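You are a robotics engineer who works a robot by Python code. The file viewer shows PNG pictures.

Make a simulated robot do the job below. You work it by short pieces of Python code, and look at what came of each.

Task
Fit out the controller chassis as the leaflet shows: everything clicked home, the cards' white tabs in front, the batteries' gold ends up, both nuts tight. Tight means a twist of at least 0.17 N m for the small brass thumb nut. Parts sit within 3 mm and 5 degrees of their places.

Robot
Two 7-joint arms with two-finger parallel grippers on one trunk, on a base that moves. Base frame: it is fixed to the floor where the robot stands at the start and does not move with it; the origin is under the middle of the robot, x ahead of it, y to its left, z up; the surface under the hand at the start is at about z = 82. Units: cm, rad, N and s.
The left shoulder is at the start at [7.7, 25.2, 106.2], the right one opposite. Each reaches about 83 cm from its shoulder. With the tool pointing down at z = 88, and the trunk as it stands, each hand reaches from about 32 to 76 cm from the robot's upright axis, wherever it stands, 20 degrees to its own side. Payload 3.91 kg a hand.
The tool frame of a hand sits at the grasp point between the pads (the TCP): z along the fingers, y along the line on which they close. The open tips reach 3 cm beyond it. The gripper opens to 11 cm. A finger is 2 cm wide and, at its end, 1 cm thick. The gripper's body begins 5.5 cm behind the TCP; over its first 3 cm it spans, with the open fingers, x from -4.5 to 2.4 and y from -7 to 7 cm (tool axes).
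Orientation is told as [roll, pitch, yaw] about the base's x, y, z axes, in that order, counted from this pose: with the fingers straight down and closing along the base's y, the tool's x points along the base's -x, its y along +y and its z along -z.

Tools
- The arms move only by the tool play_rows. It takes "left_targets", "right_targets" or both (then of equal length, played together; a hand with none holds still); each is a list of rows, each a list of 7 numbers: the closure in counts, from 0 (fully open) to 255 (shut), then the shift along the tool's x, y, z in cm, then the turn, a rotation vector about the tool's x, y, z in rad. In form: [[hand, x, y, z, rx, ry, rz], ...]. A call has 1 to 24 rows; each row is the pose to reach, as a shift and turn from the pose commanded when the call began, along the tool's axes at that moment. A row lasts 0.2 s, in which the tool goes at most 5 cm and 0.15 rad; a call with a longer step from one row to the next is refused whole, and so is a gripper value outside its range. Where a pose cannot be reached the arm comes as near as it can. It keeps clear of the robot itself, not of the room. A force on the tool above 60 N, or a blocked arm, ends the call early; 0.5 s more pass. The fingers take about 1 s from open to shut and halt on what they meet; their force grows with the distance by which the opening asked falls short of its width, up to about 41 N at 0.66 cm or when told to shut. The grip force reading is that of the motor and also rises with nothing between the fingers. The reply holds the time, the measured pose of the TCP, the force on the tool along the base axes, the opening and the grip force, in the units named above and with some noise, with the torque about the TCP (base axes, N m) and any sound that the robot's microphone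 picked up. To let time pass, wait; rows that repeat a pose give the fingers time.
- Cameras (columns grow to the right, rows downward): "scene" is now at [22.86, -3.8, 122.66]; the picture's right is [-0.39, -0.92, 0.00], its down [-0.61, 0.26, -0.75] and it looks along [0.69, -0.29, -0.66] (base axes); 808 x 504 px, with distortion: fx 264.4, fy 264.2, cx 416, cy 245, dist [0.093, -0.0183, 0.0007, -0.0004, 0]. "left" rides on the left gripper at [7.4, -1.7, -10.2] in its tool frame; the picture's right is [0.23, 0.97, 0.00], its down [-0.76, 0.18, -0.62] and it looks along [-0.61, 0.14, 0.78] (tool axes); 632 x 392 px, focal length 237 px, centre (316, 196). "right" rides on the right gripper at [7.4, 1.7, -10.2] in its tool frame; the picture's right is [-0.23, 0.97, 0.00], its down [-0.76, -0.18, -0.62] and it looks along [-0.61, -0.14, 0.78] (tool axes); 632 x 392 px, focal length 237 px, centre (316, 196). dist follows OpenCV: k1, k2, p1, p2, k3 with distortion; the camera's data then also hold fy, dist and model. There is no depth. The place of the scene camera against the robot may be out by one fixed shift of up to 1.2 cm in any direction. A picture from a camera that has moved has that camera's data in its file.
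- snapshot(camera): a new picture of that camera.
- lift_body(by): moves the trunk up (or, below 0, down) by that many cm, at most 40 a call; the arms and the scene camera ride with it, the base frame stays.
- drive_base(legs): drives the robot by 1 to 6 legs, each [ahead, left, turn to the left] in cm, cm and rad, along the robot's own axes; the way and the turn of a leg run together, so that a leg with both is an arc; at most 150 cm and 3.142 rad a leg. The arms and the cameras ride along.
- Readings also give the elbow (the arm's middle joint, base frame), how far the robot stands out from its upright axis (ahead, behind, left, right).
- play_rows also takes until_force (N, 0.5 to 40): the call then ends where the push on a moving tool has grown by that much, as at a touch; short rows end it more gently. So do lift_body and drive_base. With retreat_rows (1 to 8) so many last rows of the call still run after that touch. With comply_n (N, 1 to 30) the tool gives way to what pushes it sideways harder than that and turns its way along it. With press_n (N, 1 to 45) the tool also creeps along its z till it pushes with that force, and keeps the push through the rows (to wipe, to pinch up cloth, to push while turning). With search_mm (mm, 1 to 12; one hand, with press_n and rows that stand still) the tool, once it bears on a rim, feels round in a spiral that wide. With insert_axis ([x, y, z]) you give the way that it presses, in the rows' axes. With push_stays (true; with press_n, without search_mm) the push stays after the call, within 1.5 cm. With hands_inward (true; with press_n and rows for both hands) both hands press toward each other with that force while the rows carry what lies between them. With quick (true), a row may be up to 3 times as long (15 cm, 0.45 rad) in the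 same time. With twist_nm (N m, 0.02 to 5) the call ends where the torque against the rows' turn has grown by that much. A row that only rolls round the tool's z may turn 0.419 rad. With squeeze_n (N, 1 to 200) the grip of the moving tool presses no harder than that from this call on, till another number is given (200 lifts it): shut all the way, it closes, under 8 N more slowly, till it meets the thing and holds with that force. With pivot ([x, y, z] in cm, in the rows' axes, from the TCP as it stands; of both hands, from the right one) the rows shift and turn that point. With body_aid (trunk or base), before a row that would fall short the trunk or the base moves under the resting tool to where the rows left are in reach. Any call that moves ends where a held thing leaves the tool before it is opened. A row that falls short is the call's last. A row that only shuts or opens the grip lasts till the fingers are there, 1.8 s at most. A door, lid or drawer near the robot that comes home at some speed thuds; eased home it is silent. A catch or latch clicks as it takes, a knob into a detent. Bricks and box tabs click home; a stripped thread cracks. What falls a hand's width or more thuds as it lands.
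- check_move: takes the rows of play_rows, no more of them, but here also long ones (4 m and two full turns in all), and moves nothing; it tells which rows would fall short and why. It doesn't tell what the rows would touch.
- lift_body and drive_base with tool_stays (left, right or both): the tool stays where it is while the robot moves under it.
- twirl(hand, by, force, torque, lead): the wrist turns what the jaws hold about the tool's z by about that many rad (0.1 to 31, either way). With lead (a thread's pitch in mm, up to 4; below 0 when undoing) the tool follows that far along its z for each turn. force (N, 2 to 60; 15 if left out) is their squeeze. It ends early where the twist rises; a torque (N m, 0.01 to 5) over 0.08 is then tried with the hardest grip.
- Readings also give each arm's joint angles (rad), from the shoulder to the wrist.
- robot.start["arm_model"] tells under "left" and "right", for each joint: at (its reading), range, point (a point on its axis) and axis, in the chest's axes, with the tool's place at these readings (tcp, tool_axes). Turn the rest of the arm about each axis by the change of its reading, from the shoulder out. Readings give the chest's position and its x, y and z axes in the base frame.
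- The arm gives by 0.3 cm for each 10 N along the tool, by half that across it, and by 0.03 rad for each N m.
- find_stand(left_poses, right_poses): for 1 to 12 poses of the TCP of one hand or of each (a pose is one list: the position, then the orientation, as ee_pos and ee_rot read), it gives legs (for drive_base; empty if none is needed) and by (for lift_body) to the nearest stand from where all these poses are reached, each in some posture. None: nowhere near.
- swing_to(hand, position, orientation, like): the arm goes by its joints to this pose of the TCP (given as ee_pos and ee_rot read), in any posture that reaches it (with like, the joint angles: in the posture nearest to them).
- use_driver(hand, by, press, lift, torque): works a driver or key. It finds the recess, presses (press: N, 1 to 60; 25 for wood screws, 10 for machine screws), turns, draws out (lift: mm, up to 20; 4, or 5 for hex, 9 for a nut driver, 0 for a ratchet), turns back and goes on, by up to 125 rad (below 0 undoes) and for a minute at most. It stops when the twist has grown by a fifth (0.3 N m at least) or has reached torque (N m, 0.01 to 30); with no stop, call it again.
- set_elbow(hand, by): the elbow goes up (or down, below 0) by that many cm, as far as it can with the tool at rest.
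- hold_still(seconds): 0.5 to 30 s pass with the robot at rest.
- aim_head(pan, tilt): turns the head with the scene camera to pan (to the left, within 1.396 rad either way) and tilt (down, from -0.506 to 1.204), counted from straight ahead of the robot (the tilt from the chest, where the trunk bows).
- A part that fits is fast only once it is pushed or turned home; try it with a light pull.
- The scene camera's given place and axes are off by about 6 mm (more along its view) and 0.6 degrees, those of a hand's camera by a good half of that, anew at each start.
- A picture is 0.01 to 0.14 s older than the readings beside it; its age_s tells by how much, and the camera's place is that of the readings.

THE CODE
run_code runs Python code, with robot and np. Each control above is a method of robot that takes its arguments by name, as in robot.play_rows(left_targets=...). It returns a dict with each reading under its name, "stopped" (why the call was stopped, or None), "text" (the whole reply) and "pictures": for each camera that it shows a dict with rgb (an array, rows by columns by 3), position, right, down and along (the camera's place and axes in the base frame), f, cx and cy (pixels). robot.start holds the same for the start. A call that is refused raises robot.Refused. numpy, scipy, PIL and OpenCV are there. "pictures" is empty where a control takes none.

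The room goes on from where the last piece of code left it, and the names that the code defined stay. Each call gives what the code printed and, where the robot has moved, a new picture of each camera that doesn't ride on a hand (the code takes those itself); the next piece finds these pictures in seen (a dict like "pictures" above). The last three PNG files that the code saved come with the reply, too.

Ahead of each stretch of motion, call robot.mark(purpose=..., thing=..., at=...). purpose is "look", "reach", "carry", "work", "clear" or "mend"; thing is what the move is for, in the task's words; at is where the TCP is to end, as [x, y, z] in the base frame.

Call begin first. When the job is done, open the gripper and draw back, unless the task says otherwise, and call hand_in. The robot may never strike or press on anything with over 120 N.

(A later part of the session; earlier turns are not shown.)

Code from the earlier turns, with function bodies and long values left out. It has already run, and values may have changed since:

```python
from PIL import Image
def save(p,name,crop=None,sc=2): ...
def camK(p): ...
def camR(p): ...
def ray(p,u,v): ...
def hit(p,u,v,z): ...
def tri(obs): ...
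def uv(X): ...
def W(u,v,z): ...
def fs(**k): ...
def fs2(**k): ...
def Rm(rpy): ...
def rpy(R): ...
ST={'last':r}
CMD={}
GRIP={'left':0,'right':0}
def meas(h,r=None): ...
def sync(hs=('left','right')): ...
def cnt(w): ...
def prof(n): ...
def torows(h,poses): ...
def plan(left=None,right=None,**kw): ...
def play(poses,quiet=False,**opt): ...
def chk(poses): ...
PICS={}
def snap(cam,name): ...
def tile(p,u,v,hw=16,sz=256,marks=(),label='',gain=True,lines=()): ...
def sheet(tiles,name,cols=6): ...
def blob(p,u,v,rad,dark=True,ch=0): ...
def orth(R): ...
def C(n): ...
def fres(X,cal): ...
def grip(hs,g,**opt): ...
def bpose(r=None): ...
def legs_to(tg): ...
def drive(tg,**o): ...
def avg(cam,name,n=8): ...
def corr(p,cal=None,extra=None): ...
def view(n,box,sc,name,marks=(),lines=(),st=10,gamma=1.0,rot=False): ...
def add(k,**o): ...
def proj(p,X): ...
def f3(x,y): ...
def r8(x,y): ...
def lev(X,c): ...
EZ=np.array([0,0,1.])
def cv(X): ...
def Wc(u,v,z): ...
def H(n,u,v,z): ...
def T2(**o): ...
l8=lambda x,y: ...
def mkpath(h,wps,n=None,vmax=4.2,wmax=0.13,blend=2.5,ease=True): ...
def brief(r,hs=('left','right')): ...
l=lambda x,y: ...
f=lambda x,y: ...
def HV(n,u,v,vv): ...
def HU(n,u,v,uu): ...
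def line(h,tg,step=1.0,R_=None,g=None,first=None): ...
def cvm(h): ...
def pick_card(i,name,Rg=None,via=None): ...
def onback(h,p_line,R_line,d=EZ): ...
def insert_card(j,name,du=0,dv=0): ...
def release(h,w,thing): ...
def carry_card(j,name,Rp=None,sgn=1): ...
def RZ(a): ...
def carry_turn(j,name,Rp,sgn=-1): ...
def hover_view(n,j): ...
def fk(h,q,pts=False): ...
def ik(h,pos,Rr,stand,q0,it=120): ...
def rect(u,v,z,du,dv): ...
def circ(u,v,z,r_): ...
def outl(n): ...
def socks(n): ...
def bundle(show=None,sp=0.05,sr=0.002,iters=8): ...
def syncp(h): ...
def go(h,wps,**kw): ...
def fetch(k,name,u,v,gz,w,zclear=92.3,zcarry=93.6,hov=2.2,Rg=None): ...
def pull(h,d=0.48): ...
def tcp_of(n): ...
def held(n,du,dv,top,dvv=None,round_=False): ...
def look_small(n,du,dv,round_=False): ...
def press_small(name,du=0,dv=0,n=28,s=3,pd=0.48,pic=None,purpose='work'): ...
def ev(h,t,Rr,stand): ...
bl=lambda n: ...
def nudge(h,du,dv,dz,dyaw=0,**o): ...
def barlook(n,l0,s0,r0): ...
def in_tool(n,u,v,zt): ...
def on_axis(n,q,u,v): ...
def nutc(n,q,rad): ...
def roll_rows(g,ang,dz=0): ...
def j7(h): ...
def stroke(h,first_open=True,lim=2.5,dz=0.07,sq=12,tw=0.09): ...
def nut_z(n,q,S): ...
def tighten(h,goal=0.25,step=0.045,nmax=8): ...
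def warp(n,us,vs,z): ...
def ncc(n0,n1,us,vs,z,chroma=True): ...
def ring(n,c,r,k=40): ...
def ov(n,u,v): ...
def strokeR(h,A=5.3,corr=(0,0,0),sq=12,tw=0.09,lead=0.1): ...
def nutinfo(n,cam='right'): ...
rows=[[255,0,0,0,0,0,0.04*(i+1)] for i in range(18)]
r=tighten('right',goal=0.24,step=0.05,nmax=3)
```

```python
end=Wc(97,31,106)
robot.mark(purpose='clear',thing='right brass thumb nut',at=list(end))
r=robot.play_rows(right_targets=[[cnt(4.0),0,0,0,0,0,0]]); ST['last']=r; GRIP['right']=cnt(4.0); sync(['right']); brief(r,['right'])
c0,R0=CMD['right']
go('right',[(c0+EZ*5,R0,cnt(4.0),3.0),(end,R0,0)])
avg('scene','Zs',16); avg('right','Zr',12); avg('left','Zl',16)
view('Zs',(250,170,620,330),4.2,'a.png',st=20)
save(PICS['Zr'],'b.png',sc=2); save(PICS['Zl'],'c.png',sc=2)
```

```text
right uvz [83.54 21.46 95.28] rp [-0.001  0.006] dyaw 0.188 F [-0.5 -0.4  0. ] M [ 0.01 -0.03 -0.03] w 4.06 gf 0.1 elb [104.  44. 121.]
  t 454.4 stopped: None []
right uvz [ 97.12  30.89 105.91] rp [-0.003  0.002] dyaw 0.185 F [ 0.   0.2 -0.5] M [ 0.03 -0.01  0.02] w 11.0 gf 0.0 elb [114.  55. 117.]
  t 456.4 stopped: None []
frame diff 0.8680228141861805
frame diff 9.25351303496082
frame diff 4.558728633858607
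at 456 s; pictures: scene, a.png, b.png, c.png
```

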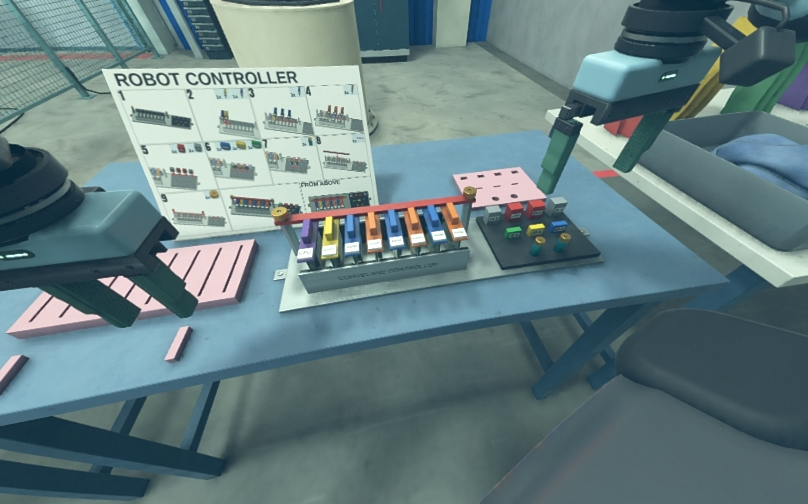

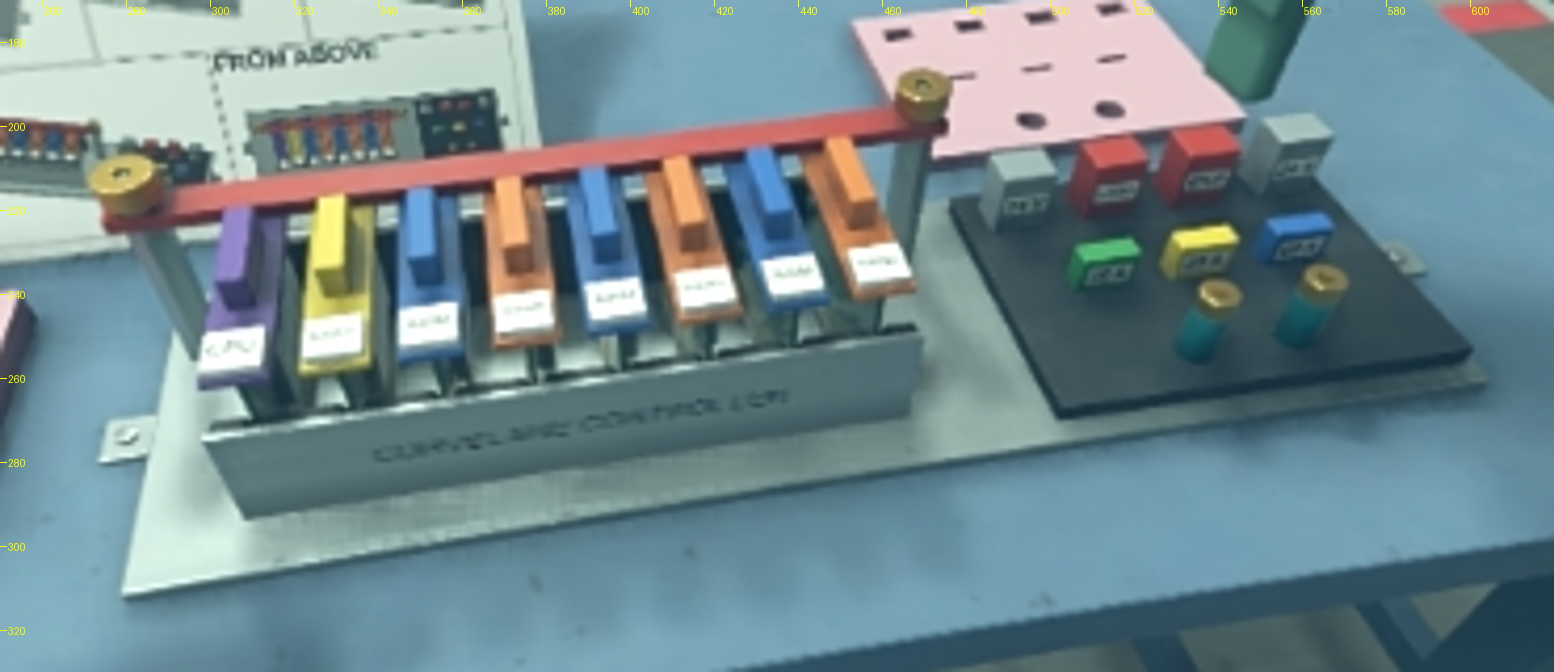

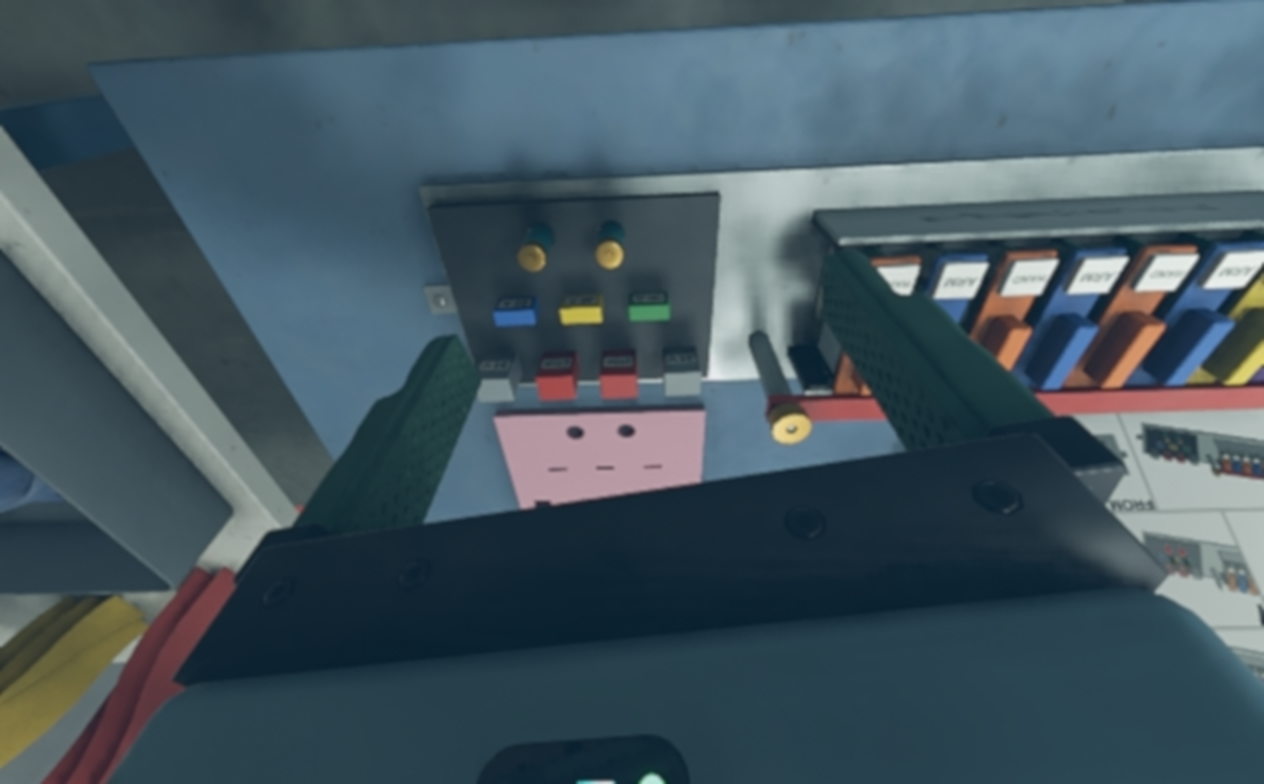

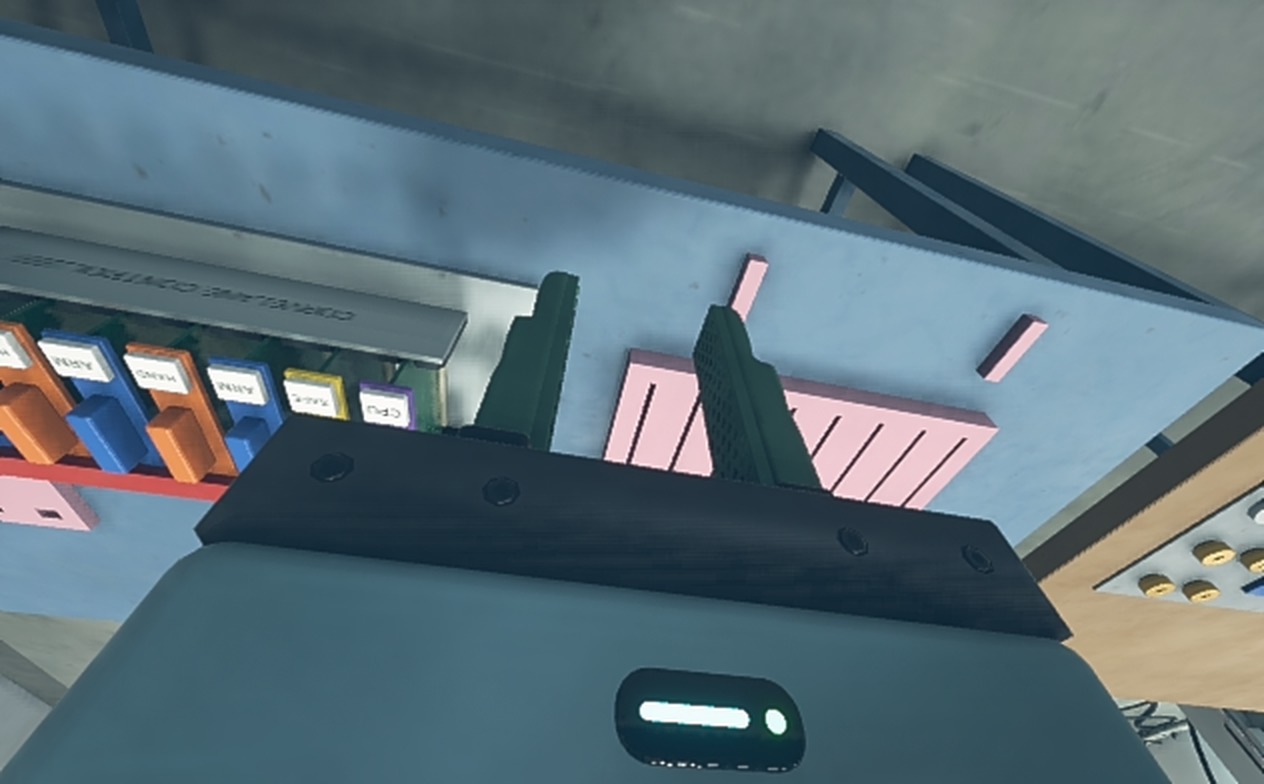

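```python
im=view('P0l',(45,145,195,210),9,None,st=1000).rotate(180+12,expand=True,resample=Image.BICUBIC); im.save('a.png')
view('P0s',(230,225,420,285),8,'b.png',st=1000)
rn=blob(PICS['Zr'],395.5,214,4); sn=blob(PICS['Zs'],469.6,190.3,3); print(np.round(rn,1),np.round(sn,1))
print('right nut top',T2(Q12=(318.3,172.3),Zs=sn),T2(Q12=(318.3,172.3),Zr=(395.6,214.2)))
print('left nut top',T2(P0l=(139.3,139.5),Zs=(279.0,211.5)))
view('Zs',(450,176,490,212),24,'c.png',st=5,gamma=0.8)
brief(ST['last'])
```

```text
[396.1 215.2] [469.6 189.8]
right nut top (array([83.73, 21.49, 93.69]), [[1.2, 1.1], [0.4, 0.3]]) (array([83.63, 21.55, 93.34]), [[0.3, -0.5], [-0.1, 0.2]])
left nut top (array([ 83.59, -12.71,  93.51]), [[0.0, -0.0], [0.0, -0.0]])
left uvz [104.03 -19.41  99.98] rp [0.002 0.   ] dyaw -0.006 F [0.3 0.3 0.3] M [ 0.    0.02 -0.02] w 4.04 gf 0.1 elb [124. -41. 112.]
right uvz [ 97.12  30.89 105.91] rp [-0.003  0.002] dyaw 0.185 F [ 0.   0.2 -0.5] M [ 0.03 -0.01  0.02] w 11.0 gf 0.0 elb [114.  55. 117.]
  t 456.4 stopped: None []
at 456 s; pictures: a.png, b.png, c.png
```

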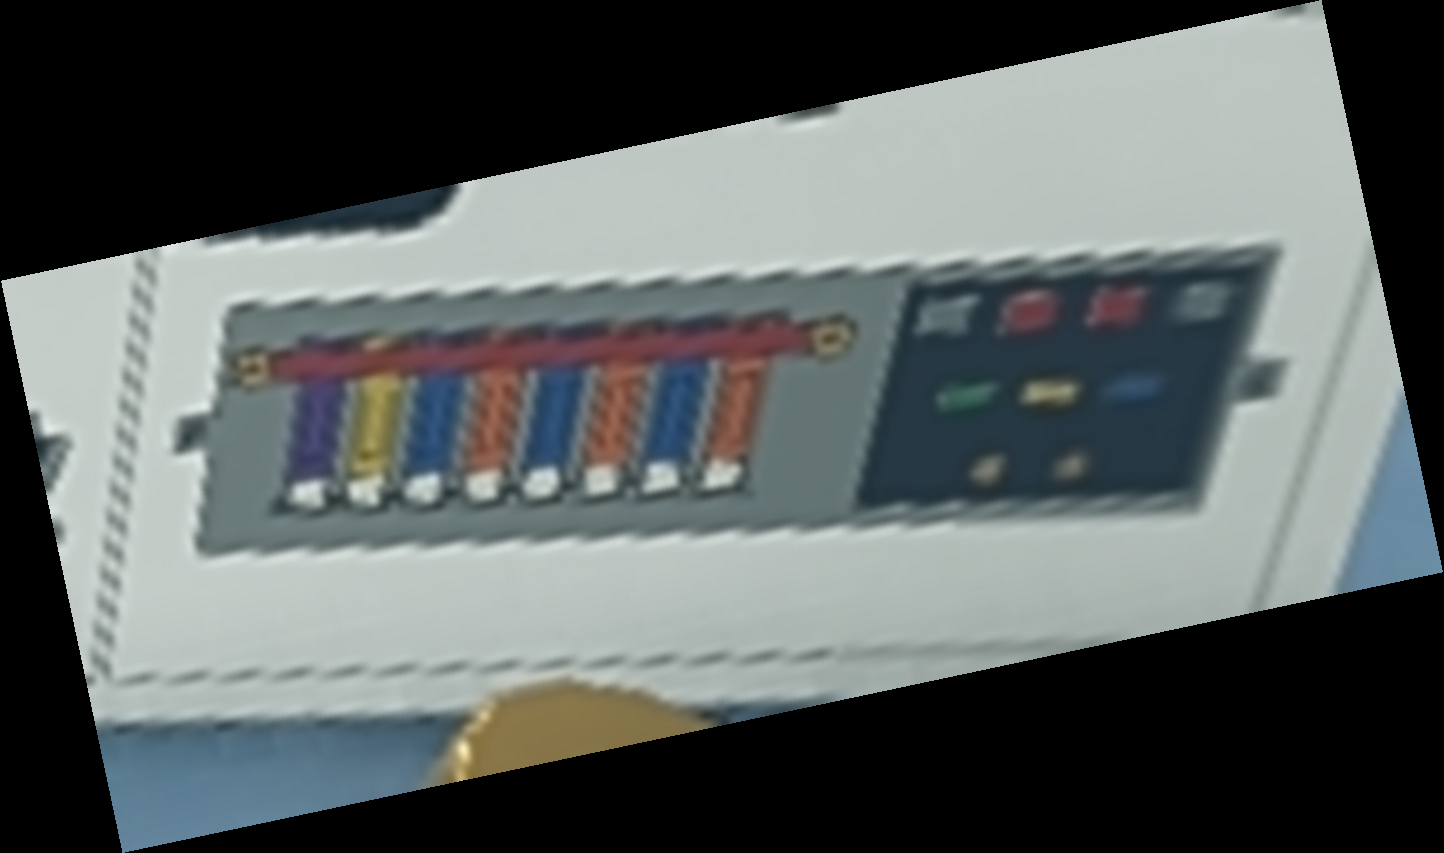

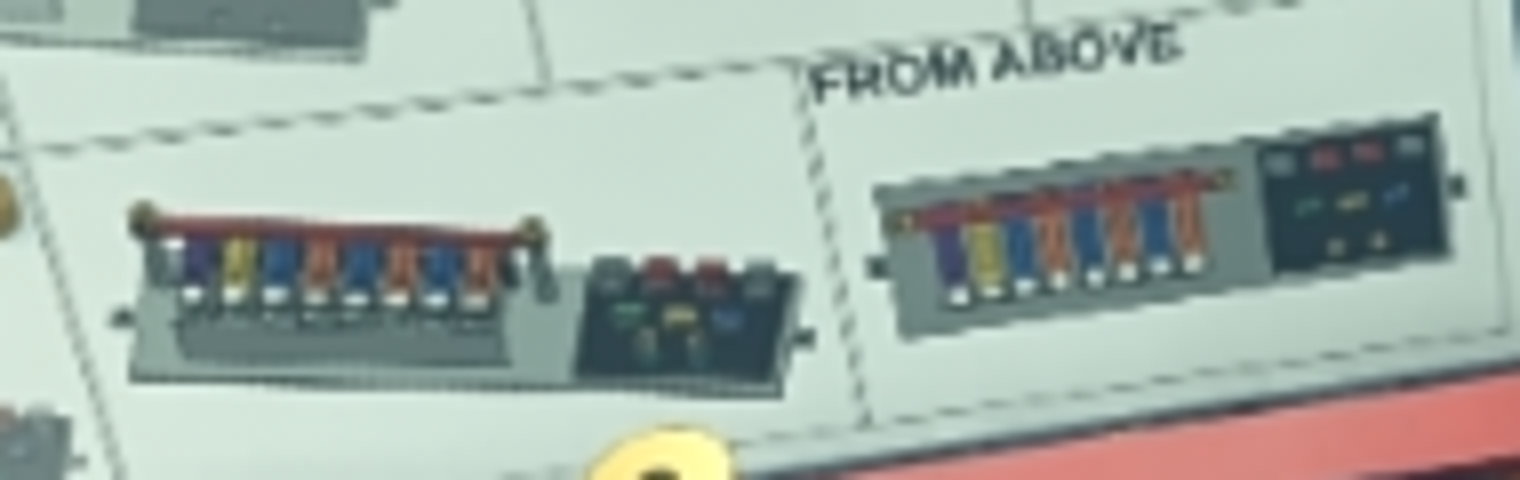

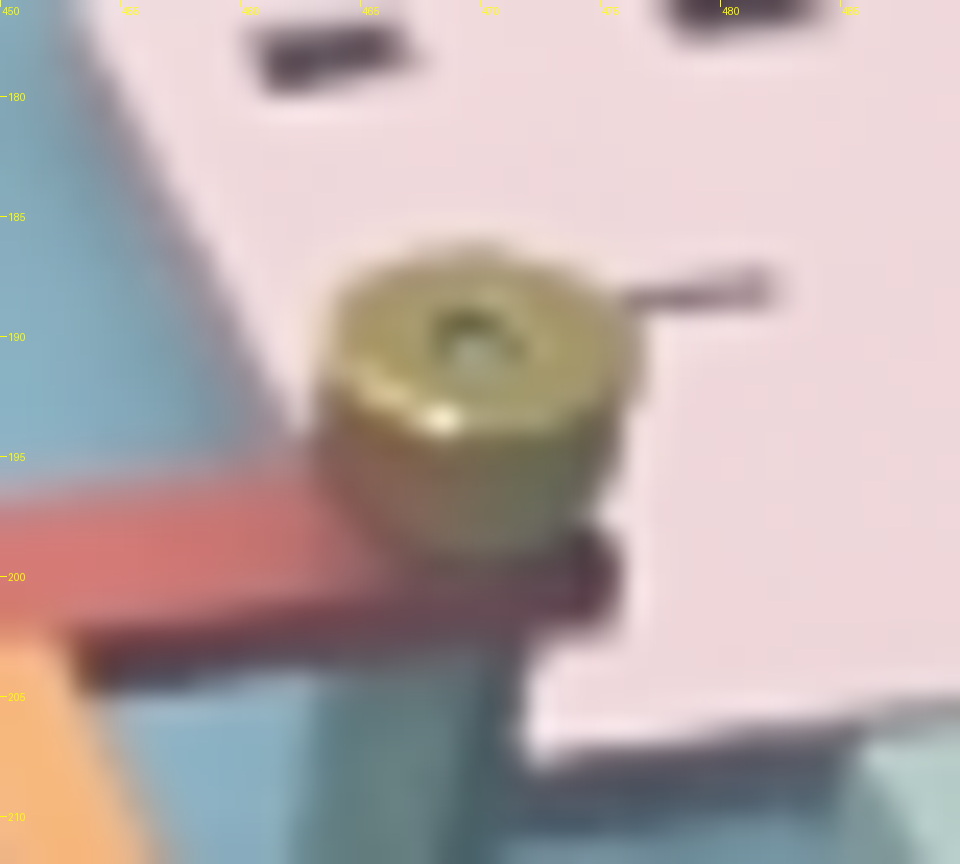

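Request:
hand_in()

```text
Handed in.
```

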